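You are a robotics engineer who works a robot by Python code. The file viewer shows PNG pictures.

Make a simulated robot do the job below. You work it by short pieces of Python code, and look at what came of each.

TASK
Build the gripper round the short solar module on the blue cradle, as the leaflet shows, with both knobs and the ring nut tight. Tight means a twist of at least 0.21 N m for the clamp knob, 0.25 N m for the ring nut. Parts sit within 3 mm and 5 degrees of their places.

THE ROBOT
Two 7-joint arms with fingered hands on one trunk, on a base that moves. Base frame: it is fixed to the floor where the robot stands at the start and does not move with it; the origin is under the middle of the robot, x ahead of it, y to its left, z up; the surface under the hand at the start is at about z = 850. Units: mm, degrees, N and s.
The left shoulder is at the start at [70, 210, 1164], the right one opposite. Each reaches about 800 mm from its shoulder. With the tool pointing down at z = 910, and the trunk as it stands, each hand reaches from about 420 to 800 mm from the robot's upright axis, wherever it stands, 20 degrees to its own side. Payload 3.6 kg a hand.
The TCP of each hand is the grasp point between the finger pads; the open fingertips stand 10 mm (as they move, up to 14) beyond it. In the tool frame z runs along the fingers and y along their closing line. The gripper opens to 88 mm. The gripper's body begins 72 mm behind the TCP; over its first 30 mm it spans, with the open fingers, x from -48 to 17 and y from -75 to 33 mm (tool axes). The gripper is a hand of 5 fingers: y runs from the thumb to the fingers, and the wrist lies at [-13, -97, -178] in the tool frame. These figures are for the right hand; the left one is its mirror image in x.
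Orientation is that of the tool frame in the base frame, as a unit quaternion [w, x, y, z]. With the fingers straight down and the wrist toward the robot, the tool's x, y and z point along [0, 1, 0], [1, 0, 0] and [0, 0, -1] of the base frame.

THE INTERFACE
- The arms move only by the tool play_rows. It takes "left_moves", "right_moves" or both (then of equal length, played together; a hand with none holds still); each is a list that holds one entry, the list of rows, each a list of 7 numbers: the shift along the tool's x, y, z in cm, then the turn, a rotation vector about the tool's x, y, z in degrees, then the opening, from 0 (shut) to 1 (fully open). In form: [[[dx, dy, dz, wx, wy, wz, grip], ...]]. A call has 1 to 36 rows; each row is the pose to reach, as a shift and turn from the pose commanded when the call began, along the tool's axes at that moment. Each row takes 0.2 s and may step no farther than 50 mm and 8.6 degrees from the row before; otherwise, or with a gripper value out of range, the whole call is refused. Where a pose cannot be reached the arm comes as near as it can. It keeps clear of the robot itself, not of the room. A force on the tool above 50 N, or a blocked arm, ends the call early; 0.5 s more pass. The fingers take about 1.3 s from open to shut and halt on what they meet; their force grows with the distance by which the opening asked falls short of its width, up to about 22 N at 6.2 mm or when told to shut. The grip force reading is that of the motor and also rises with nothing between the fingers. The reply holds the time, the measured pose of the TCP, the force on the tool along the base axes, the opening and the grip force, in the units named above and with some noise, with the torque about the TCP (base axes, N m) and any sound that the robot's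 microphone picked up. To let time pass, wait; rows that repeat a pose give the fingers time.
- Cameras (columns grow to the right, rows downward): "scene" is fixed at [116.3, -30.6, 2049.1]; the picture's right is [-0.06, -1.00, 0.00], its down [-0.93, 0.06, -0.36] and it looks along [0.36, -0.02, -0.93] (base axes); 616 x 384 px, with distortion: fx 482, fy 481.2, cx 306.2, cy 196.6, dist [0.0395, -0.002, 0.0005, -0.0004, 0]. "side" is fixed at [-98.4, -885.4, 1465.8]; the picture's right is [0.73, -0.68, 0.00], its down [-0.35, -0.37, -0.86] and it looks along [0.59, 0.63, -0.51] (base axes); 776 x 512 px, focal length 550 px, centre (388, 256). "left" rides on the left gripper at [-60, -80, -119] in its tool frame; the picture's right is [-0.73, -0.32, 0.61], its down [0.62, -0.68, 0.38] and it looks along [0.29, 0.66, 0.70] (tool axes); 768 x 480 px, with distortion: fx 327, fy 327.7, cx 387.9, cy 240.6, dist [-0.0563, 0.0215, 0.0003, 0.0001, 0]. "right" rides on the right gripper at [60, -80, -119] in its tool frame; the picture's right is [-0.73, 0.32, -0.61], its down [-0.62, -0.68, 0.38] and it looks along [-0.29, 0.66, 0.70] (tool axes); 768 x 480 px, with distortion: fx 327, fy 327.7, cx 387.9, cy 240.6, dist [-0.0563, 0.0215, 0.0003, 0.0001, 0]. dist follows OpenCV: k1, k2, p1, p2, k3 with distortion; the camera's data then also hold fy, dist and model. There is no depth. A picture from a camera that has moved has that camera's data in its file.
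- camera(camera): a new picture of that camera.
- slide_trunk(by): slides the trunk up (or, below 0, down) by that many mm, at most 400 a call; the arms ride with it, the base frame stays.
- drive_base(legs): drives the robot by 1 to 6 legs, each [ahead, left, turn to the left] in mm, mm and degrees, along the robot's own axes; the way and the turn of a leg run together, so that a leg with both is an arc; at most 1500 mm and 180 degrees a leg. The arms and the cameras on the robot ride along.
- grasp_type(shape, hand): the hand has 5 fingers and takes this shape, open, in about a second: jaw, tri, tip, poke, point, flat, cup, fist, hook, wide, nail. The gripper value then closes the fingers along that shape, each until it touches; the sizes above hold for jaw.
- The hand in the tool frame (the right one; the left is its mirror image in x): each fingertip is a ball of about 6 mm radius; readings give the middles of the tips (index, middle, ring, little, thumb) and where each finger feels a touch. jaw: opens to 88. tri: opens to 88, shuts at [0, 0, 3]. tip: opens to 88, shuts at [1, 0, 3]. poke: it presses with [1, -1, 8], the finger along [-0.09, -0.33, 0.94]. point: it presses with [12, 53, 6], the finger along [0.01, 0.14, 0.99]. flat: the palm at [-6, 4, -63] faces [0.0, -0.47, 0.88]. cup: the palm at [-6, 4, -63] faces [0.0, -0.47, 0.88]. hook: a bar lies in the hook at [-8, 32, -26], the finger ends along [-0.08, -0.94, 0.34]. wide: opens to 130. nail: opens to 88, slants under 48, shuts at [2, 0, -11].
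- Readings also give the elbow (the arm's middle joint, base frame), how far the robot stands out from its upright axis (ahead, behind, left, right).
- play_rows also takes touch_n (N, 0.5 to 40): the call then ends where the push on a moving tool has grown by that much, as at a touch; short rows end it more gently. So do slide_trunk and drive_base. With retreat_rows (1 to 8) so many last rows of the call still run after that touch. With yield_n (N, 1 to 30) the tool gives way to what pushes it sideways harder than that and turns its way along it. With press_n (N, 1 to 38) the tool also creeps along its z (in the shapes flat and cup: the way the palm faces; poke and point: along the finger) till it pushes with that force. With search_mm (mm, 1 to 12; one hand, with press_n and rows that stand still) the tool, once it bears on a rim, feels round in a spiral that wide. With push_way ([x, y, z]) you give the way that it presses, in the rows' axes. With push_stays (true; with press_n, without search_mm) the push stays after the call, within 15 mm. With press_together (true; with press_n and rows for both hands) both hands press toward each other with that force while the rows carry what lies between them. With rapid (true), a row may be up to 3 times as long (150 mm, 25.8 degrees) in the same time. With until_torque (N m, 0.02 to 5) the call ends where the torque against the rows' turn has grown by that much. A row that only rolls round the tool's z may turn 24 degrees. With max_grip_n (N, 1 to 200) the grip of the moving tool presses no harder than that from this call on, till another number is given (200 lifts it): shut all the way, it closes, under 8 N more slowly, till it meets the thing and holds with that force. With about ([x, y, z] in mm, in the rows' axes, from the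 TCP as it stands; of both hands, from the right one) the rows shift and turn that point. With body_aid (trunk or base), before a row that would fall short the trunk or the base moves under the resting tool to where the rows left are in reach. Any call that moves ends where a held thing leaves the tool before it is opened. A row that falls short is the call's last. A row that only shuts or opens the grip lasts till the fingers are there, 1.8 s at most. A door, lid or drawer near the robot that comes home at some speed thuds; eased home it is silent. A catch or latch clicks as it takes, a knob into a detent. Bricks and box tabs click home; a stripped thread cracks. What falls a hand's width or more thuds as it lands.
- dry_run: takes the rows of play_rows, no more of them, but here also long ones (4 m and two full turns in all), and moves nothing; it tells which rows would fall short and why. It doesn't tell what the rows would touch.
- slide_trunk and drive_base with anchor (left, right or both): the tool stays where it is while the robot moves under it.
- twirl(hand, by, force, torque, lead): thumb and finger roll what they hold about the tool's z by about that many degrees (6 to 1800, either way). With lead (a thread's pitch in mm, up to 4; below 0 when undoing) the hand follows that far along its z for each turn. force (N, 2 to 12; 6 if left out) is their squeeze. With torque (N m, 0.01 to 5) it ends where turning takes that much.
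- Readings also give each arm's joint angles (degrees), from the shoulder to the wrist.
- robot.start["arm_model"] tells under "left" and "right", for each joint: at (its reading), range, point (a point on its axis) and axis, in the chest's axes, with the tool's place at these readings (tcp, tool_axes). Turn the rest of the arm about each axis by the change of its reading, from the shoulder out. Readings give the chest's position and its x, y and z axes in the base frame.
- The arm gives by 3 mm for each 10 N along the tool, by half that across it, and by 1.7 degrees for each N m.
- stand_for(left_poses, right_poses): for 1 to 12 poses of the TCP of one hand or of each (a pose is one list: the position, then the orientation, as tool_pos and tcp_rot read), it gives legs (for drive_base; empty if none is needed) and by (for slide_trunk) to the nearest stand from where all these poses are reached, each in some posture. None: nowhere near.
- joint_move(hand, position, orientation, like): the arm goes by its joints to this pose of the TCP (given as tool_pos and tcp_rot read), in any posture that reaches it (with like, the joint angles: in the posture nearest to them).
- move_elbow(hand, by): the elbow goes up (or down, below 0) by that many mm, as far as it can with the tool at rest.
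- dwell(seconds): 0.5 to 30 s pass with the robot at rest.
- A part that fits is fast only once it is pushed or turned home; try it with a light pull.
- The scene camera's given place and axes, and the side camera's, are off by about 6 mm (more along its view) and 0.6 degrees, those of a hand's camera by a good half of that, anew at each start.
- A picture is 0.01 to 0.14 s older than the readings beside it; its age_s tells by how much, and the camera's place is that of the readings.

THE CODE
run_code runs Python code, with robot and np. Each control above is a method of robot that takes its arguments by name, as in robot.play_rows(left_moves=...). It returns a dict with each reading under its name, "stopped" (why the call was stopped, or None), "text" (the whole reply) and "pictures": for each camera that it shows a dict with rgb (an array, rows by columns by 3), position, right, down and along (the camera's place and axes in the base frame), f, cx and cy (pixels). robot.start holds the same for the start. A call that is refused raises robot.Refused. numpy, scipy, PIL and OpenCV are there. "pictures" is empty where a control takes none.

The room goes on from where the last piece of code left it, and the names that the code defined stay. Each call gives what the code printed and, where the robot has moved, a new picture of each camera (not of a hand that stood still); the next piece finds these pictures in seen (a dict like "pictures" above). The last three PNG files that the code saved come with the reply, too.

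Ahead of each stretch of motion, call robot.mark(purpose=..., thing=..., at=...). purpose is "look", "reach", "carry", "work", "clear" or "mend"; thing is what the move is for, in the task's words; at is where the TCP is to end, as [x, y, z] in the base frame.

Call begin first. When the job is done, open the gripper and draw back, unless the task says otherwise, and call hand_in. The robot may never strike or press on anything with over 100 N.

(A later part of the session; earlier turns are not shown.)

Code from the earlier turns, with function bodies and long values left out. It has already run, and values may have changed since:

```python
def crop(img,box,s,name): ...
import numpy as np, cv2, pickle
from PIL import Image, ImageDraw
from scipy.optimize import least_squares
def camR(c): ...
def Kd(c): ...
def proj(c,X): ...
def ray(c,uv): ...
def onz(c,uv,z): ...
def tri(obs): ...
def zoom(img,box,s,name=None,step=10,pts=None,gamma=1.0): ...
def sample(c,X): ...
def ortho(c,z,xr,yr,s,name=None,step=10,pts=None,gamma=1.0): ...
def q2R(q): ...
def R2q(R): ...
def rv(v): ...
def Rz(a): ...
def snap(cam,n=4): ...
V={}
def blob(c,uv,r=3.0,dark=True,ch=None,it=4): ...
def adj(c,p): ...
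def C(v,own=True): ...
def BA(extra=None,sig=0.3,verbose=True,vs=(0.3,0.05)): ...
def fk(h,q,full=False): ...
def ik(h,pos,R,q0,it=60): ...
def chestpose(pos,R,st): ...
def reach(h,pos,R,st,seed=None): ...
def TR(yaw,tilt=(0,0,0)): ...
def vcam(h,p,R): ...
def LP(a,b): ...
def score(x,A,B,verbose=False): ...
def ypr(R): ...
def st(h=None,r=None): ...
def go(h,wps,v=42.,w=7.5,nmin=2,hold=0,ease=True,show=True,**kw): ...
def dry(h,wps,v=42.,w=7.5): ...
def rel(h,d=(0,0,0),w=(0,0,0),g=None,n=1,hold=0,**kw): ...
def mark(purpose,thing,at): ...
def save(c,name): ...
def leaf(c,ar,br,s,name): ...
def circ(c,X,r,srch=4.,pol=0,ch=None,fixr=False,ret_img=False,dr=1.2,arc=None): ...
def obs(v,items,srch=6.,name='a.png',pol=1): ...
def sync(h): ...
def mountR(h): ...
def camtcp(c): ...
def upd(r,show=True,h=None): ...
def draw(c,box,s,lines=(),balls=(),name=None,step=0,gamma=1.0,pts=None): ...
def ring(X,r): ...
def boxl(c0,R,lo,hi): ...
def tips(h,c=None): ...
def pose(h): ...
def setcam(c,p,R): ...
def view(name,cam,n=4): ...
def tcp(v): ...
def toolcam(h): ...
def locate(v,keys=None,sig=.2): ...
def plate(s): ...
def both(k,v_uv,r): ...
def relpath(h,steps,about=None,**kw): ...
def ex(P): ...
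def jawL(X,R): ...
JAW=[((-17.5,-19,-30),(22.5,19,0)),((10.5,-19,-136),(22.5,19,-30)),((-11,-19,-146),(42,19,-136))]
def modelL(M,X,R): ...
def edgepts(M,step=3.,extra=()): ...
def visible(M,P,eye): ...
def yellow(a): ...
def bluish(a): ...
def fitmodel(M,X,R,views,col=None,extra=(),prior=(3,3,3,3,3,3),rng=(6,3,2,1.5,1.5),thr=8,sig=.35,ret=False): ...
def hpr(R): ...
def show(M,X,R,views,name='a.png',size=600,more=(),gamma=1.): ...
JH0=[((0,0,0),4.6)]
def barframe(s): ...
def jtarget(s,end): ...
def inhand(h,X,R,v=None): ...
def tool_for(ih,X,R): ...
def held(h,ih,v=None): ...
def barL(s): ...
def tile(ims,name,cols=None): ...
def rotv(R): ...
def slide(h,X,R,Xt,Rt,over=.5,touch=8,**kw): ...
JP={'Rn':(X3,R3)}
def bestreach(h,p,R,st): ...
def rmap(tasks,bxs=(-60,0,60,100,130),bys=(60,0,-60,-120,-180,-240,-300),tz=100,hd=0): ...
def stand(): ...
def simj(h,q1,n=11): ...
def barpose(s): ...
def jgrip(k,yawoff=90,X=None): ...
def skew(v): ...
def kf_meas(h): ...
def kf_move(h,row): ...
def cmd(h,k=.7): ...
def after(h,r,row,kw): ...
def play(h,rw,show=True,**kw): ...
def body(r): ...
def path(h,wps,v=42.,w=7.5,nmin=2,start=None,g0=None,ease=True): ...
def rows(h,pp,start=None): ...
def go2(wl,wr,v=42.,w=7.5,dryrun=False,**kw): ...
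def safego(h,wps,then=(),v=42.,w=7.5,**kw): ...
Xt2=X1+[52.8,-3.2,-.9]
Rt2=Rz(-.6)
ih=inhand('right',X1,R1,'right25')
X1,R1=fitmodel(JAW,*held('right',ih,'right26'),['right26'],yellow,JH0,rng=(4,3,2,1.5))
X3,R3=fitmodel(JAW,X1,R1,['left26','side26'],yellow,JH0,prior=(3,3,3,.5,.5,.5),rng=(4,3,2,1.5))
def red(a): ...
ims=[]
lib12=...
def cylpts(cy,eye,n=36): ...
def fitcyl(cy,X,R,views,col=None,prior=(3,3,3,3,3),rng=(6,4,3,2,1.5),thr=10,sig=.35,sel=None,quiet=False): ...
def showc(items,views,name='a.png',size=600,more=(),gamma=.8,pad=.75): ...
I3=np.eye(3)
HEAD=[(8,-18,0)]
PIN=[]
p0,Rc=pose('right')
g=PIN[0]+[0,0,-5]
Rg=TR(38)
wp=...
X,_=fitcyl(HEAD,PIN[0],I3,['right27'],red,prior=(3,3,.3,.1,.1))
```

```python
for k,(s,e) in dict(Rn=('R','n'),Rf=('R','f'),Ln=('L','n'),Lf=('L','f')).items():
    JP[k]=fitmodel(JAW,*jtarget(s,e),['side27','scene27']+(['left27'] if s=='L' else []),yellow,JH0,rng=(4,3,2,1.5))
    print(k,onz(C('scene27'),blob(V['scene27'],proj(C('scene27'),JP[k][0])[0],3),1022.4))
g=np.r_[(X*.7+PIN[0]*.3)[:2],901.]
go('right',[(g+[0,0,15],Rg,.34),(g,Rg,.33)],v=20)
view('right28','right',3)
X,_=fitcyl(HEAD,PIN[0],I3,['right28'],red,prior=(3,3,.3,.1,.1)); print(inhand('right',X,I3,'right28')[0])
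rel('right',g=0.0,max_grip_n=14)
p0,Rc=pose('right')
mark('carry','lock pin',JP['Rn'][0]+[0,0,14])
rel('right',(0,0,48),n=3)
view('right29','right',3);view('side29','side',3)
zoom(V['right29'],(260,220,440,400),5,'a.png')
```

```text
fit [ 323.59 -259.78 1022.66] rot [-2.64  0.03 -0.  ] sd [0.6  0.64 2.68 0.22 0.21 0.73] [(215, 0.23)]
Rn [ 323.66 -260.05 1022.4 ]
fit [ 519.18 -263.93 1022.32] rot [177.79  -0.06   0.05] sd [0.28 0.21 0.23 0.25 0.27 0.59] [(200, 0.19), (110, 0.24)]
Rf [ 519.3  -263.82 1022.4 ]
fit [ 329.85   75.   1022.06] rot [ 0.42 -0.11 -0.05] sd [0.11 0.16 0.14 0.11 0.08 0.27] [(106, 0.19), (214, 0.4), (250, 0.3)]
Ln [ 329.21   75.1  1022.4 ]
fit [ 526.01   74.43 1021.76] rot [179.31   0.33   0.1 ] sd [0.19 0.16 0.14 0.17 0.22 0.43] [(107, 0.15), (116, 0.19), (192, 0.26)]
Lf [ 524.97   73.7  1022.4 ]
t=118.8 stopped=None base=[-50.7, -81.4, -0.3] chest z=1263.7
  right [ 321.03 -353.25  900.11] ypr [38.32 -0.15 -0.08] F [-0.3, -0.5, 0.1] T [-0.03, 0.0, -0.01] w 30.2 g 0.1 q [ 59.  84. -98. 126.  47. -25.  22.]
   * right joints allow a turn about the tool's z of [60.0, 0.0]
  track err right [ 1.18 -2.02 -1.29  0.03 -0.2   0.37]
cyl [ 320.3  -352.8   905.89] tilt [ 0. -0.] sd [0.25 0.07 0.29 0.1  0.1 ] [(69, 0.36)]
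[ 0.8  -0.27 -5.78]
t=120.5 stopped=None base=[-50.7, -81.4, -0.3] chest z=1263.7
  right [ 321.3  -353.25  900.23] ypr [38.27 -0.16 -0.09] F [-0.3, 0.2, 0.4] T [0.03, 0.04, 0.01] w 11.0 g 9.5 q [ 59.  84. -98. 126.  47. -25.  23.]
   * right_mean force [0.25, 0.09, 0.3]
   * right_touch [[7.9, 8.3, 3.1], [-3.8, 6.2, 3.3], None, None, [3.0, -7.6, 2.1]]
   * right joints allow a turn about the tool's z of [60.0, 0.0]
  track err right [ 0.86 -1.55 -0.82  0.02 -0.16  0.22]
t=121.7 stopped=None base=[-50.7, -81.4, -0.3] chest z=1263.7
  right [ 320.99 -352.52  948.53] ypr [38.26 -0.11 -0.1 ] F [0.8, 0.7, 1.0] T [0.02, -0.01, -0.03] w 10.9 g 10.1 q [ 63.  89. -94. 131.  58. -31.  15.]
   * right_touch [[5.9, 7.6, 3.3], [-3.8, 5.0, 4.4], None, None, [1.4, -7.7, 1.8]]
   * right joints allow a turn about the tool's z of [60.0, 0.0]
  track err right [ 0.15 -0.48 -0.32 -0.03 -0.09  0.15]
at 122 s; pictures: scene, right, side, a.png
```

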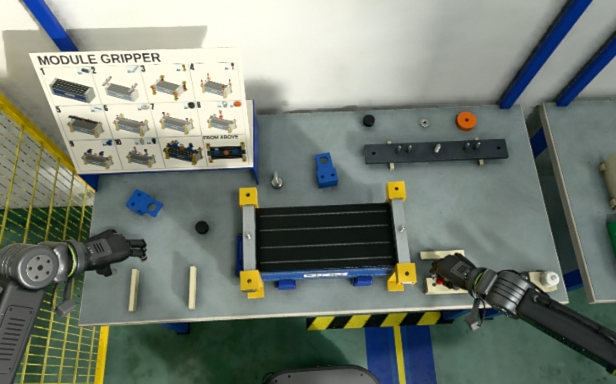

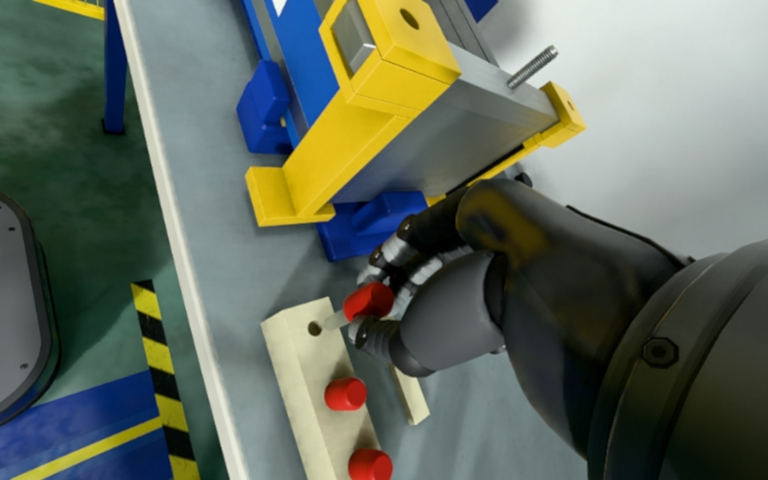

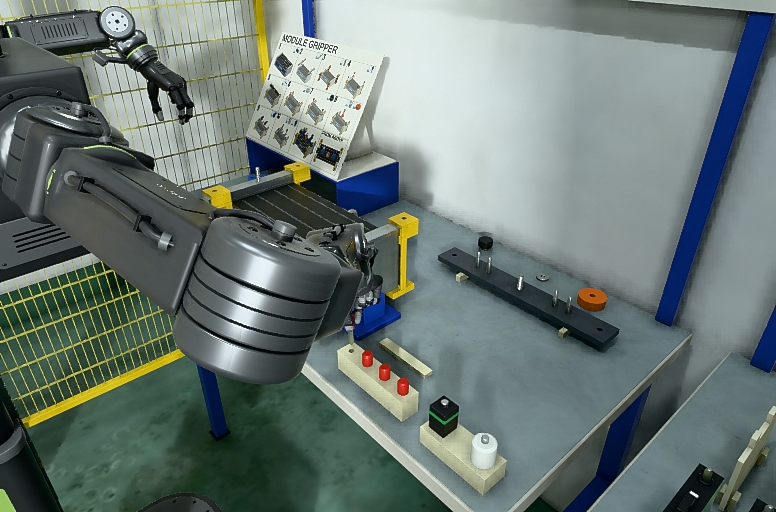

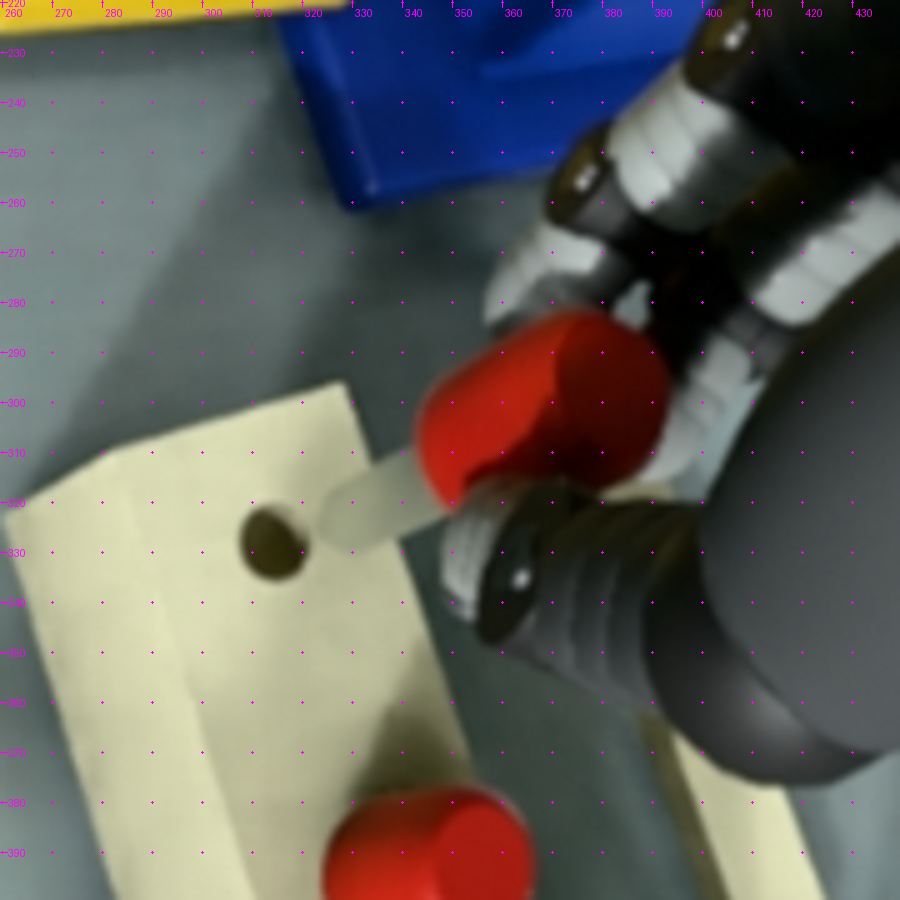

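```python
PINM=[(8,-18,0),(4,-44,-18)]
p0,Rc=pose('right')
X,R=fitcyl(PINM,p0+Rc@[1.5,0,-5.7],I3,['right29','side29'],None,prior=(2,2,.5,3,3),thr=6,rng=(4,3,2,1.5),sel=lambda p:p[:,2]>-42)
ims=showc([(PINM,X,R)],['right29','side29'],None)
ih=inhand('right',X,R,'right29'); print(ih[0],hpr(R))
def pinpre(k,yaw,ih,z):
    Rt=Rz(yaw-ypr(pose('right')[1])[0]); Xt=np.r_[JP[k][0][:2],1022.4+18+z]; return tool_for(ih,Xt,Rt)
pre,Rp=pinpre('Rn',65,ih,40); print(pre,ypr(Rp))
wp=[(p0+[-2,0,70],TR(45)),(pre+[0,-45,10],TR(60)),(pre,Rp)]
safego('right',wp,[(pre-[0,0,40],Rp)])
view('right30','right',4);view('side30','side',4)
X,R=fitcyl(PINM,*held('right',ih,'right30'),['right30'],None,prior=(1,1,.3,2,2),thr=6,rng=(4,3,2,1.5),sel=lambda p:p[:,2]>-42)
o=circ(C('right30'),np.r_[JP['Rn'][0][:2],1022.4],4.6,4,1); print(o, X+R@[0,0,-48])
ims+=showc([(PINM,X,R)],['right30'],None,more=[ring(o[0],4.6)],pad=1.1)
tile(ims,'a.png')
```

```text
cyl [ 320.01 -350.82  954.17] tilt [-2.6   0.81] sd [0.32 0.11 0.29 0.29 0.86] [(90, 0.32), (92, 0.36)]
[ 1.93  0.29 -5.65] [ 0.   -2.6   0.81]
[ 325.19 -260.59 1074.7 ] [65.   -2.35  1.44]
t=124.0 stopped=None base=[-50.7, -81.4, -0.3] chest z=1266.3
  right [ 325.98 -260.72 1074.67] ypr [64.66 -2.08  1.67] F [0.5, -0.4, -0.2] T [-0.01, 0.01, -0.06] w 9.1 g 10.5 q [ 80.  79. -84. 134.  96. -51. -12.]
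   * right_touch [[5.6, 8.6, 4.0], [-4.2, 4.7, 3.9], None, None, [0.9, -6.6, 1.6]]
   * right joints allow a turn about the tool's z of [20.0, -160.0]
  track err right [ 0.72 -0.23 -0.11 -0.15  0.3  -0.29]
cyl [ 324.3  -258.82 1080.54] tilt [-2.55  1.7 ] sd [0.24 0.18 0.29 0.6  0.83] [(86, 0.46)]
(array([ 324.76, -259.17, 1022.4 ]), np.float64(4.586433464407282), np.float64(0.14318828587296248), array([320.82, 327.17])) [ 322.87 -260.96 1032.61]
at 124 s; pictures: scene, right, side, a.png
```

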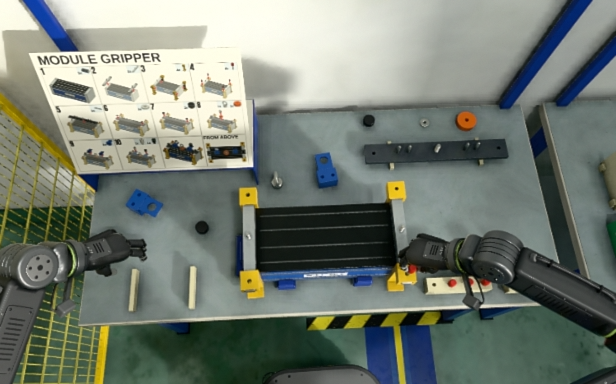

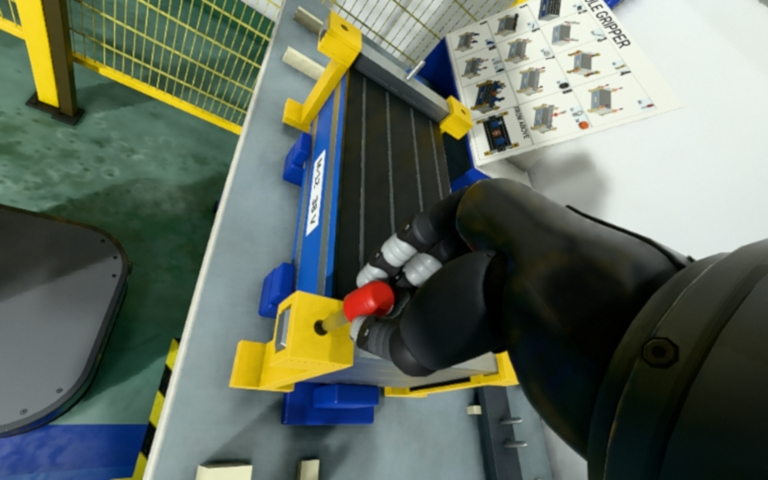

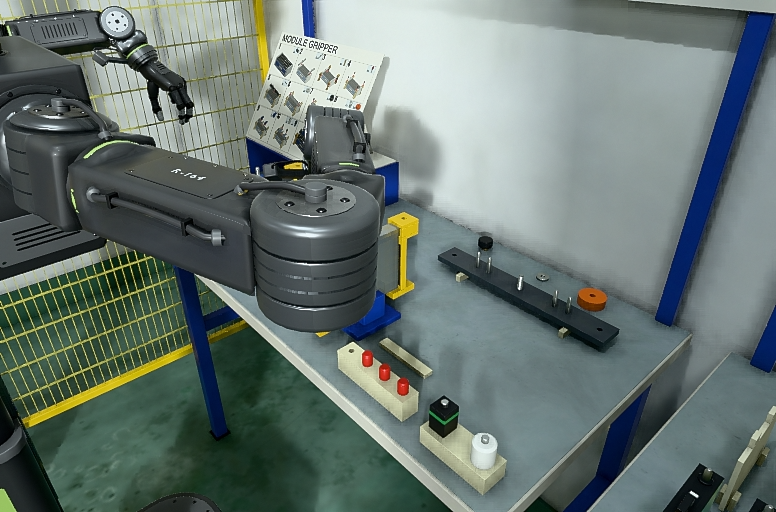

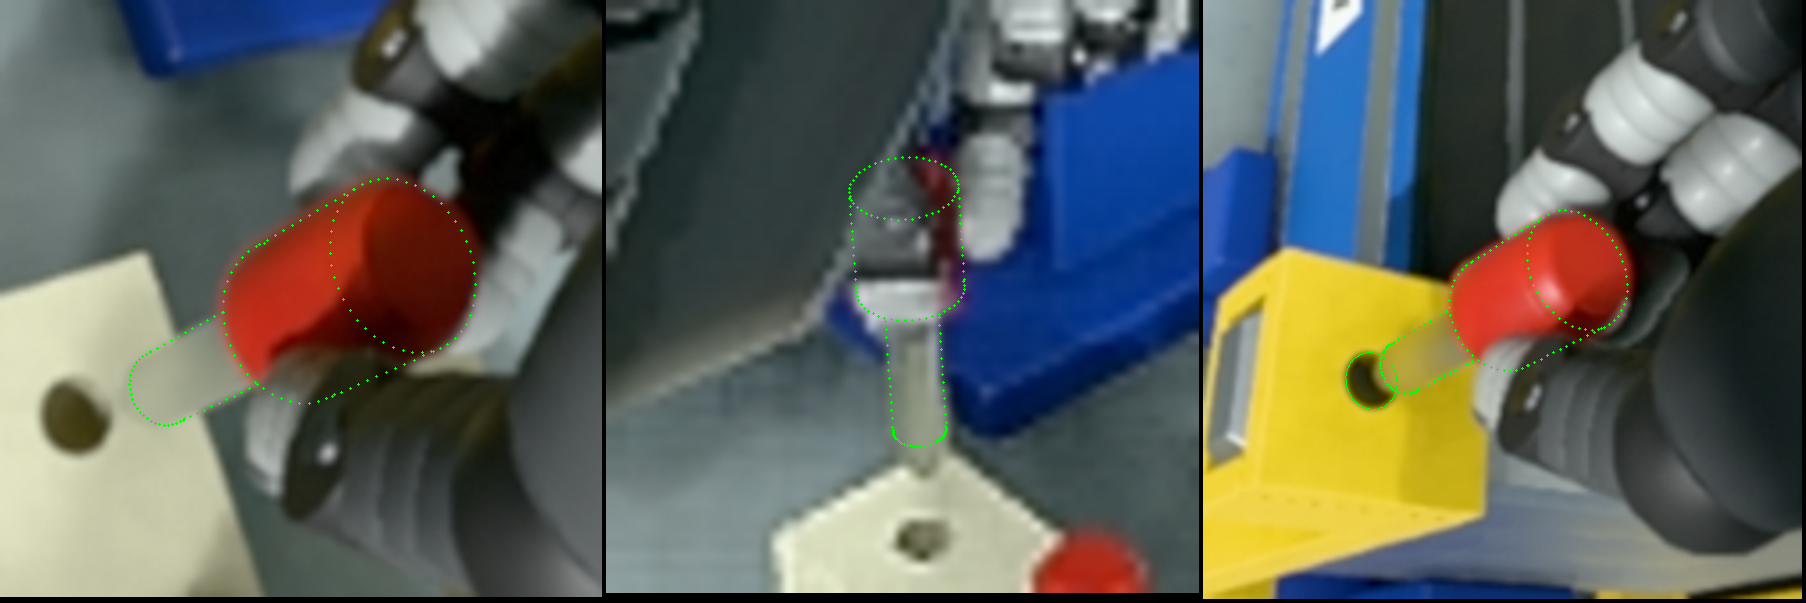

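```python
Xh,Rh=held('right',ih,'right30'); t1=Xh+Rh@[0,0,-50]; t2=X+R@[0,0,-50]; print(t1,t2)
tip=(t1+t2)/2; dd=o[0]-tip; L=Xh[2]-18-1022.4; print(dd,L)
w=-hpr(R)[1:]*.4
relpath('right',[([dd[0],dd[1],-z],[w[0],w[1],0]) for z in np.linspace(2,L+1.5,9)],about=tip,touch_n=5)
view('right31','right',3)
X,R=fitcyl(HEAD,*held('right',ih,'right31'),['right31'],red,prior=(1.5,1.5,1,2,2),rng=(4,3,2,1.5))
showc([(HEAD,X,R)],['right31'],'a.png',pad=1.5)
```

```text
[ 324.14 -260.02 1030.39] [ 322.81 -261.05 1030.61]
[ 1.28  1.36 -8.1 ] 39.98487321554251
t=126.2 stopped=None base=[-50.7, -81.4, -0.3] chest z=1266.4
  right [ 326.26 -259.87 1035.63] ypr [64.69 -3.47  1.09] F [2.1, -1.4, 3.3] T [0.01, -0.04, -0.02] w 7.4 g 14.8 q [ 75.  79. -87. 134.  90. -44. -14.]
   * right_touch [[7.0, 8.6, 2.8], [-4.0, 4.3, 5.4], None, None, [0.8, -8.2, 1.7]]
   * right joints allow a turn about the tool's z of [30.0, -180.0]
  track err right [-0.52  0.21  1.35 -0.13 -0.21 -0.23]
cyl [ 323.06 -259.14 1042.95] tilt [-0.35  1.42] sd [0.5  0.36 0.68 0.82 0.85] [(60, 0.39)]
at 126 s; pictures: scene, right, side, a.png
```

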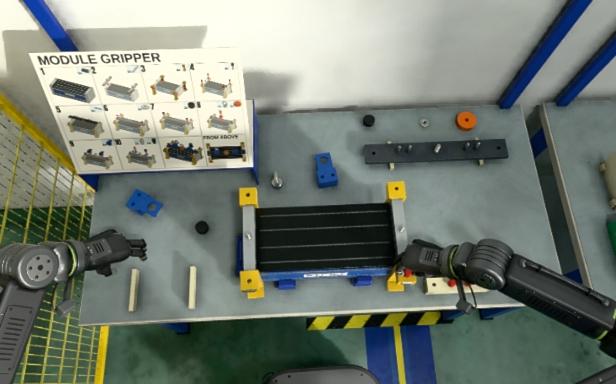

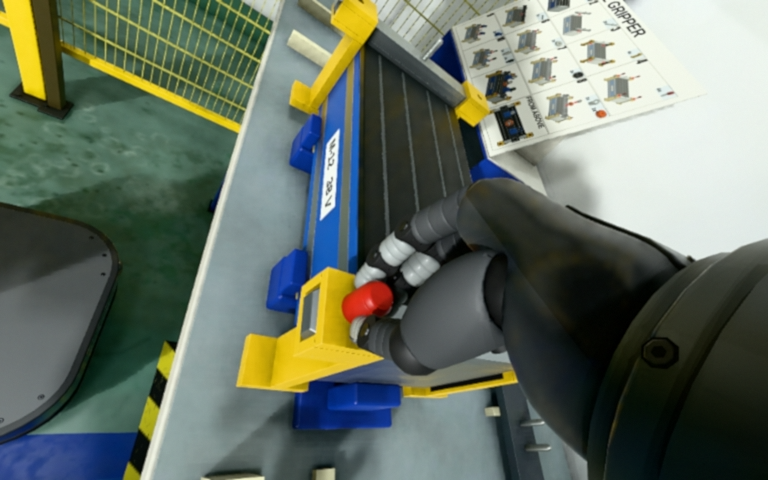

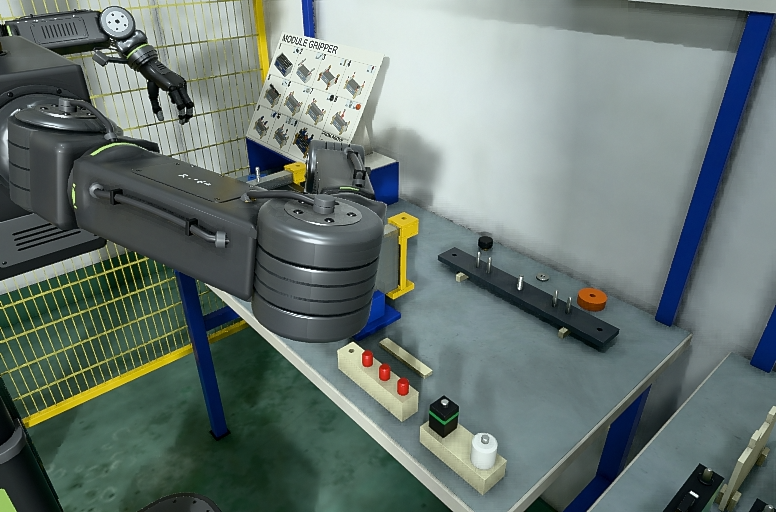

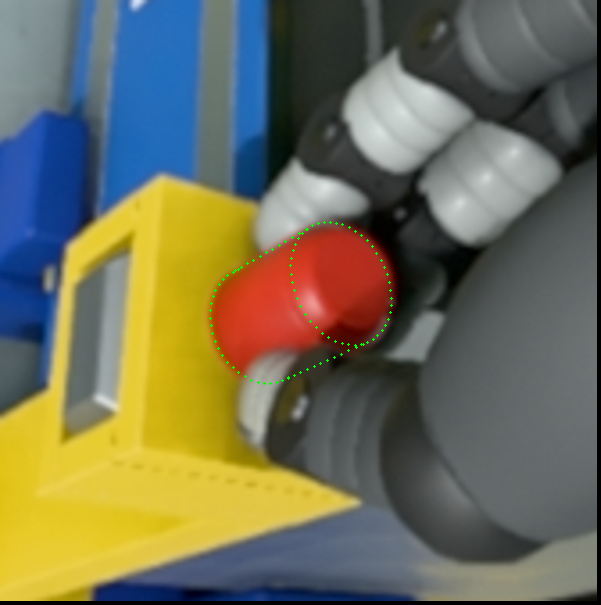

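```python
mark('work','lock pin',pose('right')[0]-[0,0,1])
rel('right',(0,0,-2),n=1,hold=1)
p0,Rc=pose('right')
mark('clear','lock pin',p0+[0,0,40])
relpath('right',[([0,0,1],[0,0,0],.2),([0,0,2],[0,0,0],.36)],show=False)
g=np.r_[PIN[1][:2],901.]; Rg=TR(38)
wp=[(p0+[0,0,32],None,.36),(p0+[0,-70,42],TR(55)),(g+[0,0,110],TR(42),.36),(g+[0,0,35],Rg,.35)]
mark('reach','lock pin',g)
safego('right',wp,[(g,Rg)])
view('right32','right',4);view('side32','side',4);view('scene32','scene',4)
X,_=fitcyl(HEAD,PIN[1],I3,['right32'],red,prior=(3,3,.3,.1,.1)); print(PIN[1])
Xp,_=fitcyl(HEAD,np.r_[JP['Rn'][0][:2],1040.4],I3,['side32','scene32'],red,prior=(1,1,3,.1,.1))
tile(showc([(HEAD,Xp,I3)],['side32','scene32'],None,pad=2)+showc([(HEAD,X,I3)],['right32'],None),'a.png')
```

```text
t=126.9 stopped=None base=[-50.7, -81.4, -0.3] chest z=1266.4
  right [ 326.5  -259.84 1034.94] ypr [64.75 -3.49  1.07] F [3.0, -1.9, 8.6] T [0.02, -0.02, 0.01] w 7.7 g 14.2 q [ 74.  79. -87. 134.  89. -44. -14.]
   * right_touch [[7.3, 7.9, 2.5], [-4.3, 3.7, 7.6], None, None, [0.4, -9.2, 1.3]]
   * right joints allow a turn about the tool's z of [30.0, -180.0]
  track err right [-0.29  0.31  0.79 -0.1  -0.18 -0.12]
  track err right [ 0.71 -1.08 -0.8  -0.12  0.05 -0.13]
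t=130.8 stopped=None base=[-50.7, -81.4, -0.3] chest z=1266.3
  right [ 318.79 -392.86  933.7 ] ypr [38.04  0.13  0.24] F [-0.4, -0.7, -0.4] T [-0.01, -0.01, -0.02] w 32.0 g 0.0 q [ 61.  92. -95. 126.  70. -26.  -0.]
   * right joints allow a turn about the tool's z of [0.0, 0.0]
  track err right [-1.14 -2.19 -2.42  0.08  0.26  0.01]
cyl [ 319.98 -391.88  904.71] tilt [0.   0.01] sd [0.21 0.08 0.29 0.1  0.1 ] [(71, 0.42)]
[ 320.01 -390.97  904.5 ]
cyl [ 323.63 -258.92 1042.72] tilt [0. 0.] sd [0.2  0.23 0.36 0.1  0.1 ] [(60, 0.35), (79, 0.19)]
at 131 s; pictures: scene, right, side, a.png
```

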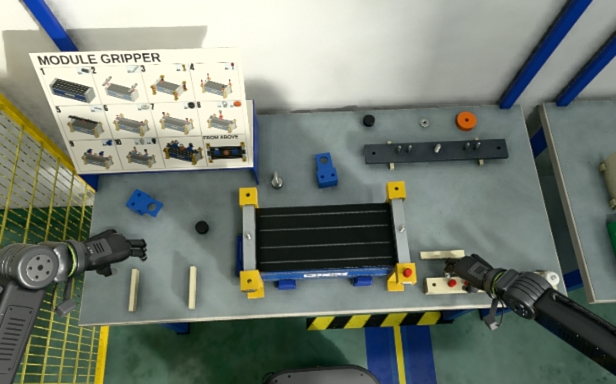

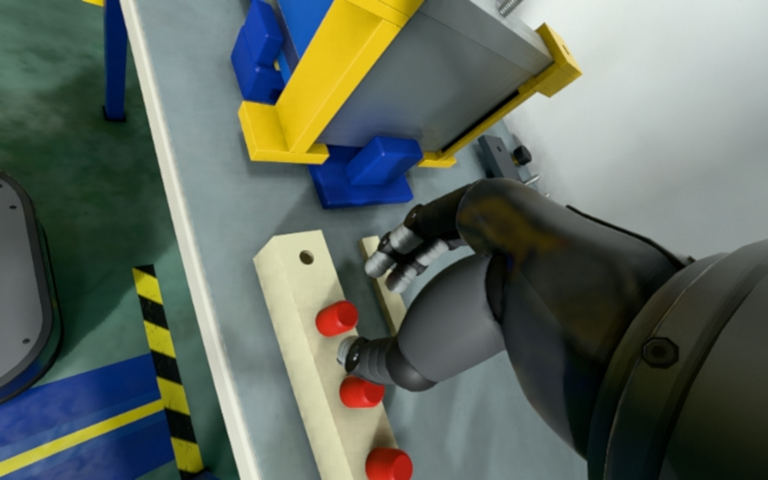

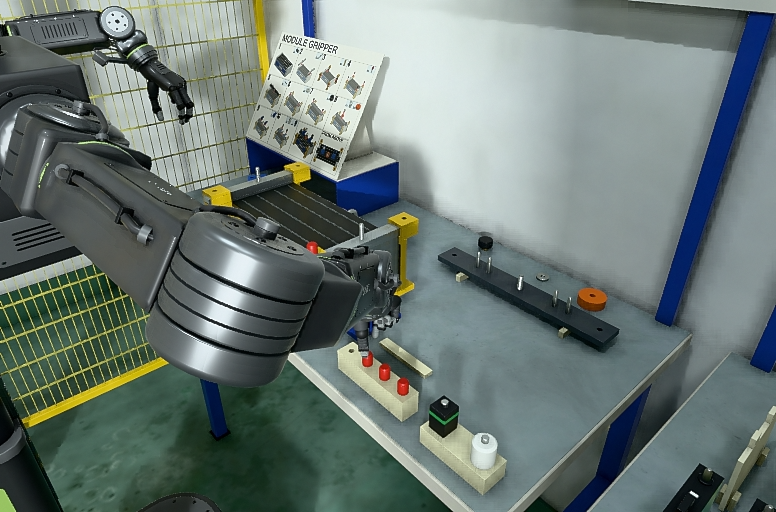

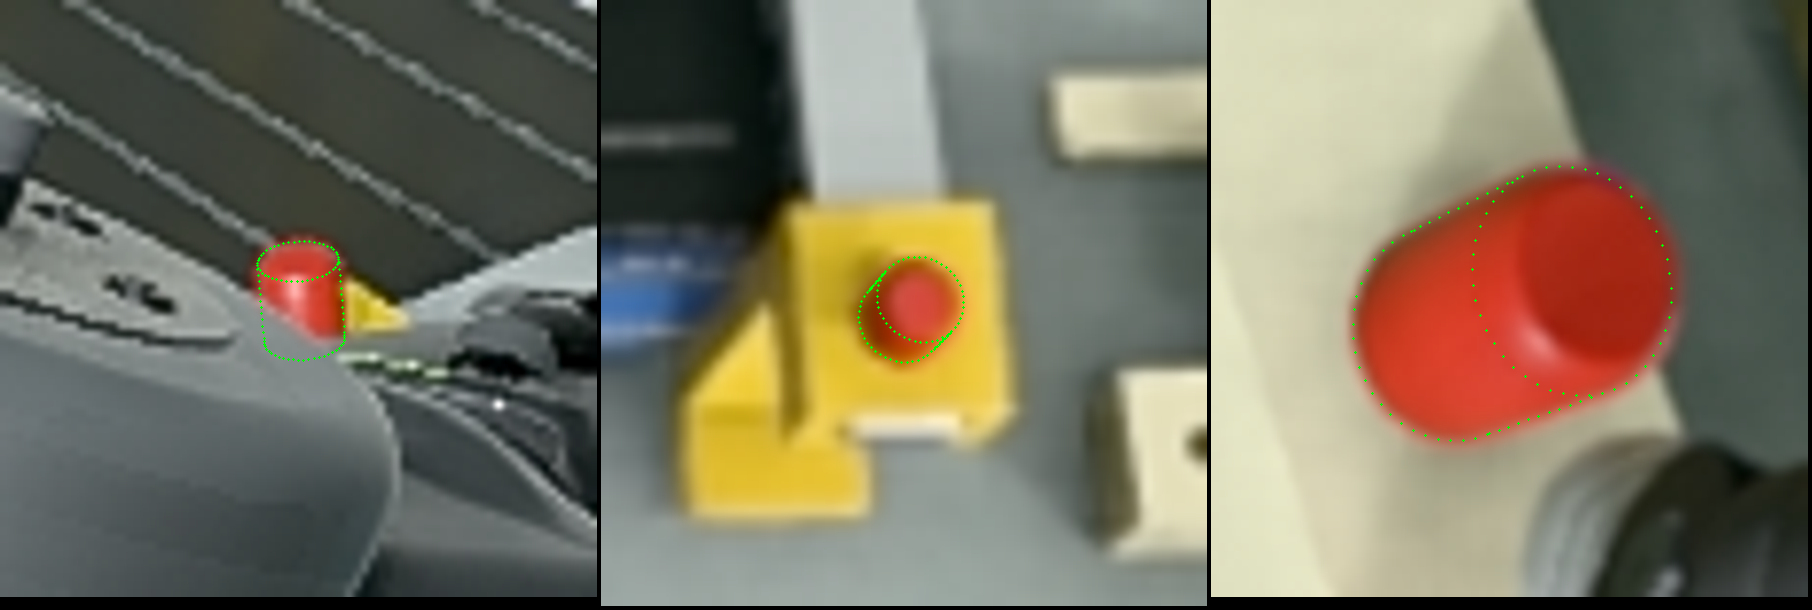

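```python
def pinpick(i,X,Rg,tag):
    g=np.r_[(X*.7+PIN[i]*.3)[:2],901.]
    go('right',[(g+[0,0,15],Rg,.34),(g,Rg,.33)],v=20)
    rel('right',g=0.05,max_grip_n=9)
    rel('right',(0,0,46),n=3)
    view(tag,'right',3);view(tag+'s','side',3)
    p0,Rc=pose('right')
    X,R=fitcyl(PINM,p0+Rc@[1,0,-5.2],I3,[tag,tag+'s'],None,prior=(2,2,.7,3,3),thr=6,rng=(4,3,2,1.5),sel=lambda p:p[:,2]>-42)
    ih=inhand('right',X,R,tag); print('in hand',ih[0],hpr(R))
    return ih,showc([(PINM,X,R)],[tag,tag+'s'],None,size=450)
def pinlook(k,ih,tag):
    view(tag,'right',4);view(tag+'s','side',4)
    Xh,Rh=held('right',ih,tag)
    X,R=fitcyl(PINM,Xh,Rh,[tag],None,prior=(.8,.8,.3,1,1),thr=6,rng=(3,2,1.5),sel=lambda p:p[:,2]>-42)
    o=circ(C(tag),np.r_[JP[k][0][:2],1022.4],4.6,4,1); print('hole',o[:3],'tip',X+R@[0,0,-50],Xh+Rh@[0,0,-50])
    return X,R,o[0],showc([(PINM,X,R)],[tag,tag+'s'],None,more=[ring(o[0],4.6)],pad=1.1,size=450)
mark('reach','lock pin',g)
ih,ims=pinpick(1,X,Rg,'right33')
pre,Rp=pinpre('Rf',45,ih,41); p0,Rc=pose('right')
mark('carry','lock pin',pre-[0,0,41])
wp=[(p0+[25,0,70],TR(40)),(pre+[-60,-70,10],TR(44)),(pre,Rp)]
safego('right',wp,[(pre-[0,0,40],Rp)])
X,R,hole,im2=pinlook('Rf',ih,'right34')
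tile(ims+im2,'a.png')
```

```text
t=131.8 stopped=None base=[-50.7, -81.4, -0.3] chest z=1266.3
  right [ 320.1  -389.18  898.87] ypr [38.03  0.08  0.29] F [0.2, 0.1, -0.7] T [0.02, -0.03, -0.02] w 29.0 g 0.0 q [ 58.  88. -97. 122.  62. -21.   6.]
   * right joints allow a turn about the tool's z of [0.0, 0.0]
  track err right [-0.17  1.91 -2.7   0.2   0.3   0.04]
t=133.1 stopped=None base=[-50.7, -81.4, -0.3] chest z=1266.1
  right [ 319.77 -389.43  898.64] ypr [38.05  0.16  0.24] F [-1.3, -0.4, 1.0] T [0.01, -0.04, 0.0] w 13.5 g 6.1 q [ 58.  88. -97. 122.  62. -21.   6.]
   * right_mean force [-0.79, -0.6, -0.05]
   * right_touch [[3.8, 8.1, 2.4], [-4.6, 8.4, 2.1], None, None, [-0.2, -7.8, 3.8]]
   * right joints allow a turn about the tool's z of [0.0, 0.0]
  track err right [-0.21  1.2  -2.31  0.05  0.27  0.04]
t=134.3 stopped=None base=[-50.7, -81.4, -0.3] chest z=1266.1
  right [ 317.89 -390.5   945.95] ypr [38.1   0.18  0.12] F [0.5, -0.4, -0.2] T [-0.02, -0.01, -0.03] w 13.1 g 6.7 q [ 61.  93. -92. 127.  71. -27.   0.]
   * right_touch [[3.7, 8.1, 2.5], [-5.3, 9.2, 2.0], None, None, [0.9, -7.1, 2.4]]
   * right joints allow a turn about the tool's z of [0.0, 0.0]
  track err right [-2.05 -0.16 -0.51 -0.07  0.14  0.09]
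cyl [ 313.95 -390.51  951.96] tilt [-2.46 -4.59] sd [0.37 0.17 0.39 0.39 0.88] [(65, 0.69), (97, 0.56)]
in hand [ 2.44 -3.13 -6.  ] [ 0.   -2.46 -4.59]
t=137.6 stopped=None base=[-50.7, -81.4, -0.3] chest z=1264.1
  right [ 521.88 -263.58 1076.42] ypr [44.77  2.17  4.62] F [0.0, -0.5, 0.2] T [0.02, -0.02, 0.02] w 12.2 g 9.1 q [ 80.  51. -77.  92.  91. -61.  -5.]
   * right_touch [[4.6, 7.3, 3.3], [-6.0, 8.0, 1.8], None, None, [-0.4, -6.8, 2.3]]
   * right joints allow a turn about the tool's z of [130.0, -50.0]
  track err right [-1.16 -0.27  1.04 -0.14 -0.23 -0.21]
cyl [ 519.39 -265.38 1082.72] tilt [ 1.07 -0.25] sd [0.4  0.16 0.29 0.33 0.91] [(61, 0.46)]
hole (array([ 518.91, -265.04, 1022.4 ]), np.float64(4.5924753395828155), np.float64(0.23780822997921755)) tip [ 519.61 -264.45 1032.73] [ 518.68 -264.35 1032.7 ]
at 138 s; pictures: scene, right, side, a.png
```

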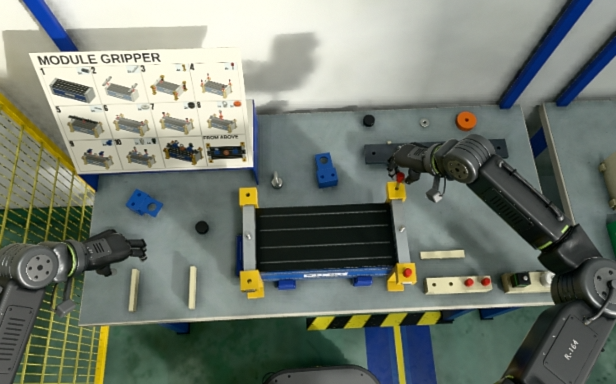

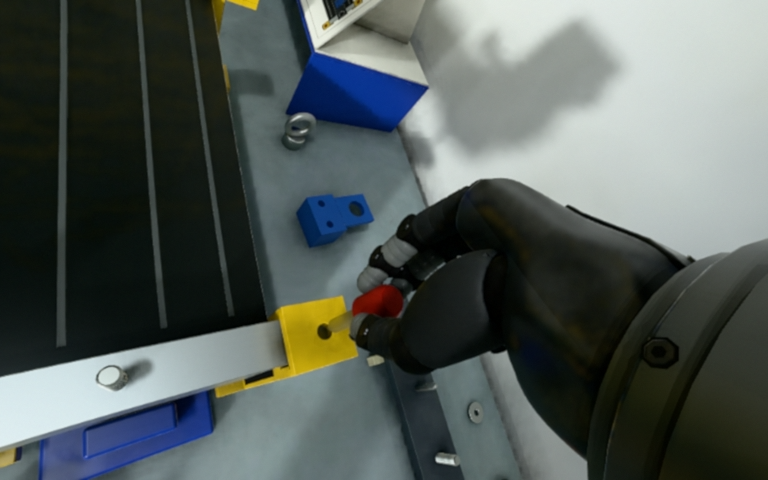

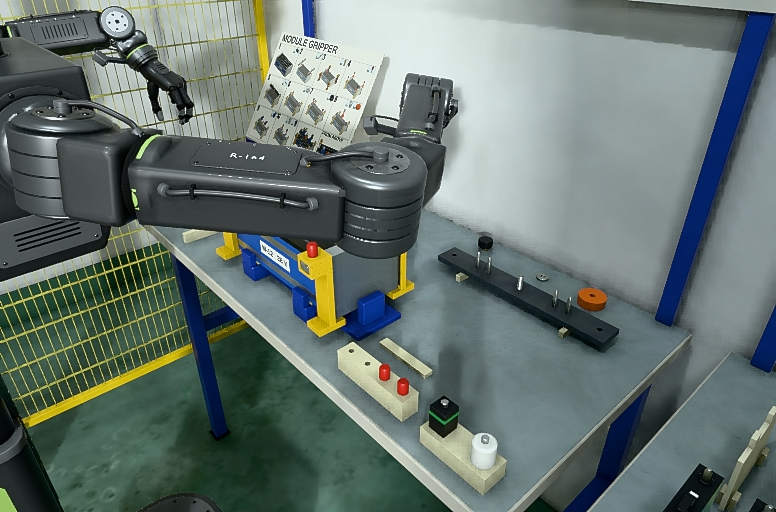

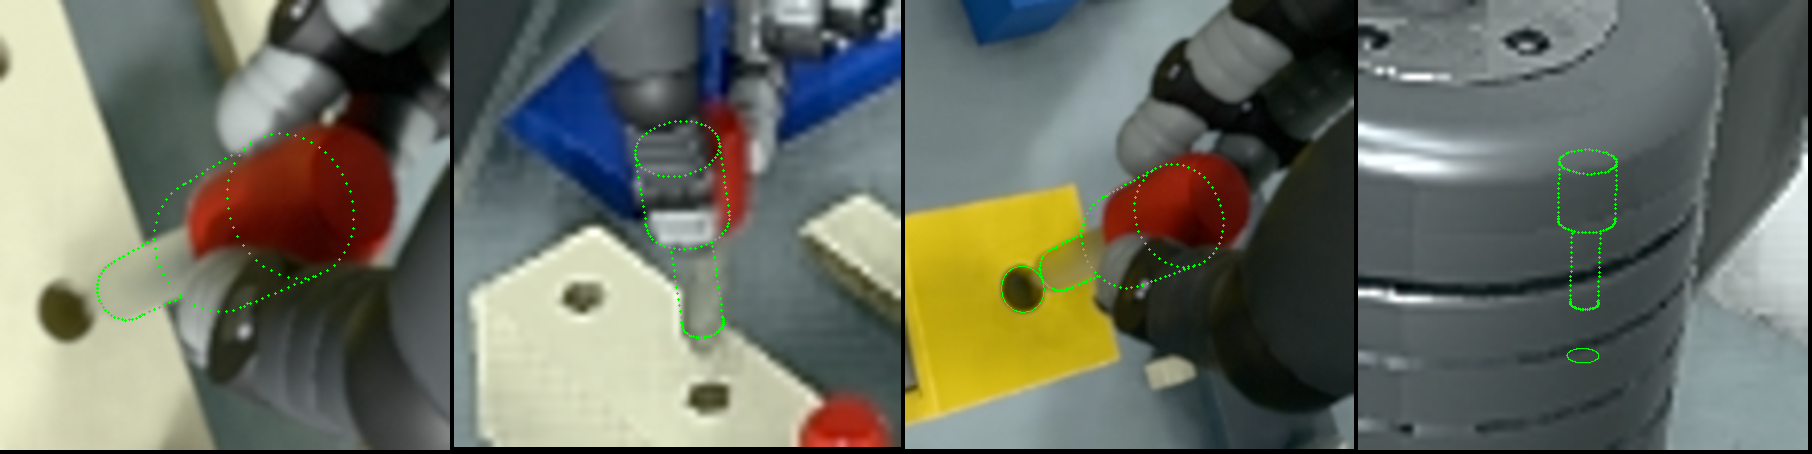

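```python
src=open('lib.py').read(); i=src.index('def fitcyl'); j=src.index('def showc')
s2=src[i:j].replace("sel=None,quiet=False","sel=None,quiet=False,colsel=None").replace("G=G*(col(S(1.8))|col(S(-1.8)))","G=G*(col(S(1.8))|col(S(-1.8))|(False if colsel is None else ~colsel(p)[:,None]))")
open('lib.py','a').write(s2); exec(s2)
PINM=[(8,-18.5,0),(4,-45,-18.5)]
def pinfit(X0,R0_,views,pz=.7,pt=3):
    X,R=fitcyl(HEAD,X0,R0_,views,red,prior=(2,2,pz,.3,.3),rng=(9,6,4,2),quiet=True)
    return fitcyl(PINM,X,R,views,red,prior=(2,2,pz,pt,pt),thr=6,rng=(3,2,1.5),sel=lambda p:(p[:,2]>-42)&((p[:,2]>-19)|(p[:,2]<-29)),colsel=lambda p:p[:,2]>-19)
p0,Rc=tcp('right33')
X,R=pinfit(p0+Rc@[0,0,-7.5],I3,['right33','right33s'])
ih=inhand('right',X,R,'right33'); print(ih[0])
ims=showc([(PINM,X,R)],['right33','right33s'],None)
Xh,Rh=held('right',ih,'right34')
X,R=pinfit(Xh,Rh,['right34'],.3,1); print(Xh,hpr(Rh),X+R@[0,0,-50],Xh+Rh@[0,0,-50],hole)
tile(ims+showc([(PINM,X,R)],['right34'],None,more=[ring(hole,4.6)],pad=1.1),'a.png')
```

```text
cyl [ 320.87 -391.02  952.94] tilt [-1.37  4.19] sd [0.38 0.13 0.34 0.31 1.03] [(68, 0.41), (49, 0.22)]
[-2.23  2.   -7.  ]
cyl [ 525.75 -263.95 1083.11] tilt [-0.86  8.27] sd [0.29 0.14 0.29 0.34 0.9 ] [(65, 0.2)]
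[ 525.44 -263.97 1083.13] [ 6.8  -0.07  8.58] [ 518.56 -264.7  1033.64] [ 517.98 -264.03 1033.69] [ 518.91 -265.04 1022.4 ]
at 138 s; pictures: a.png
```

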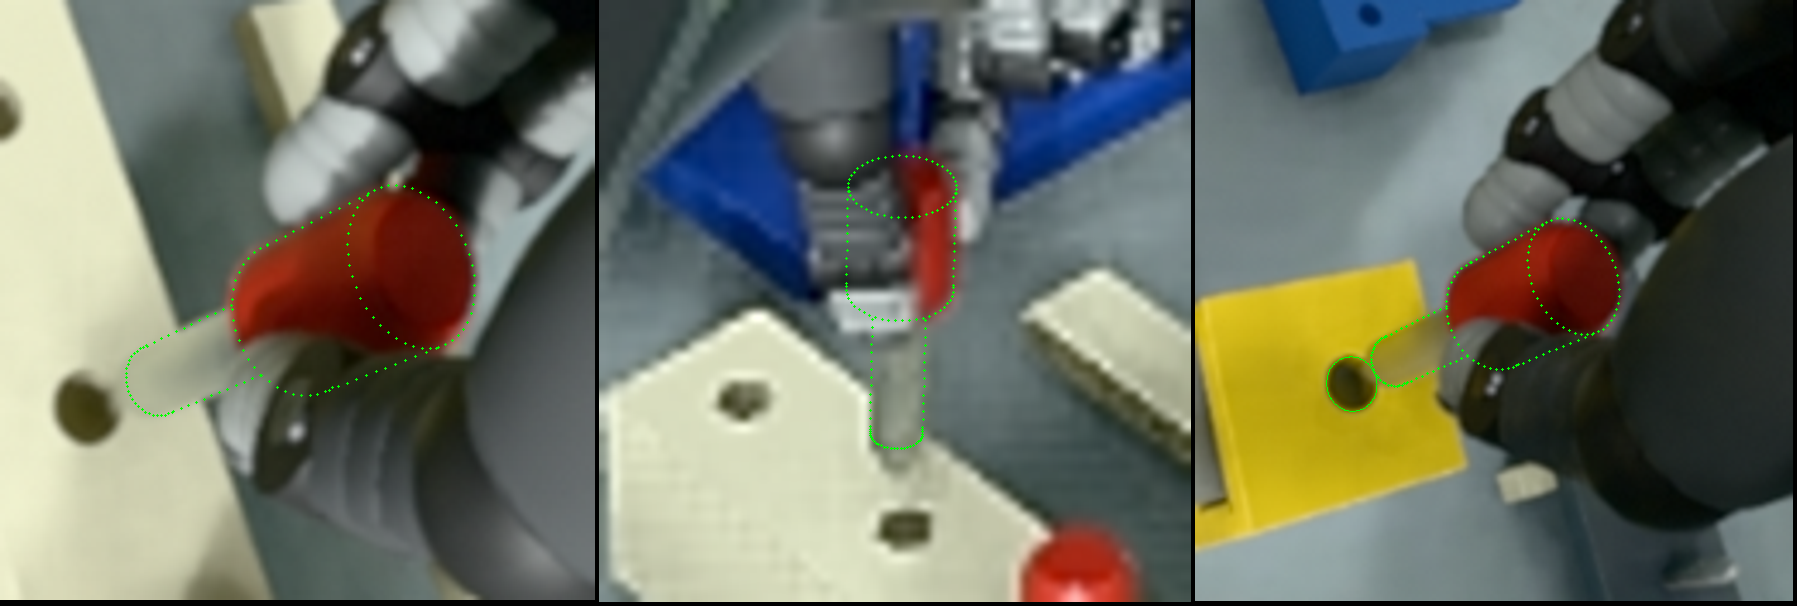

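```python
def pinin(X,R,hole,k=1.):
    tip=X+R@[0,0,-50]; dd=hole-tip; L=tip[2]+31.5-1022.4; w=-np.r_[hpr(R)[1:],0]*k; print('dd',dd,'L',L,'w',w)
    steps=[([dd[0]*.6,dd[1]*.6,-1],w*.5),([dd[0],dd[1],-3],w)] if np.linalg.norm(w)>4 else [([dd[0],dd[1],-3],w)]
    steps+=[([dd[0],dd[1],-z],w) for z in np.linspace(7,L+2.5,8)]
    return relpath('right',steps,about=tip,touch_n=6)
mark('work','lock pin',np.r_[hole[:2],1035])
pinin(X,R,hole,.95)
view('right35','right',3);view('side35','side',3)
X,R=fitcyl(HEAD,*held('right',ih,'right35'),['right35'],red,prior=(1.5,1.5,1,2,2),rng=(5,3,2,1.5))
Xp,_=fitcyl(HEAD,np.r_[JP['Rn'][0][:2],1041],I3,['side35','scene32'],red,prior=(1,1,3,.1,.1))
tile(showc([(HEAD,X,R)],['right35'],None,pad=1.5)+showc([(HEAD,Xp,I3)],['side35'],None,pad=1.2,more=modelL(JAW,*JP['Rn'])),'a.png')
```

```text
dd [  0.35  -0.34 -11.24] L 42.7370234288029 w [ 0.81 -7.85 -0.  ]
t=140.2 stopped=None base=[-50.7, -81.4, -0.2] chest z=1264.3
  right [ 516.68 -264.68 1033.32] ypr [44.91 -4.08 -0.36] F [1.5, 1.1, 3.5] T [0.01, 0.03, -0.01] w 12.7 g 9.0 q [ 74.  55. -80.  99.  82. -48.  -3.]
   * right_touch [[4.9, 6.5, 3.8], [-6.2, 9.3, 2.4], None, None, [1.1, -8.1, 3.3]]
   * right joints allow a turn about the tool's z of [150.0, -70.0]
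  track err right [-0.61 -0.35  1.73 -0.05 -0.26 -0.18]
cyl [ 519.27 -265.16 1040.6 ] tilt [0.2  0.15] sd [0.72 0.19 0.67 0.95 1.55] [(49, 0.28)]
cyl [ 323.72 -259.15 1040.15] tilt [0. 0.] sd [0.49 0.54 2.26 0.1  0.1 ] [(80, 0.13)]
at 140 s; pictures: scene, right, side, a.png
```

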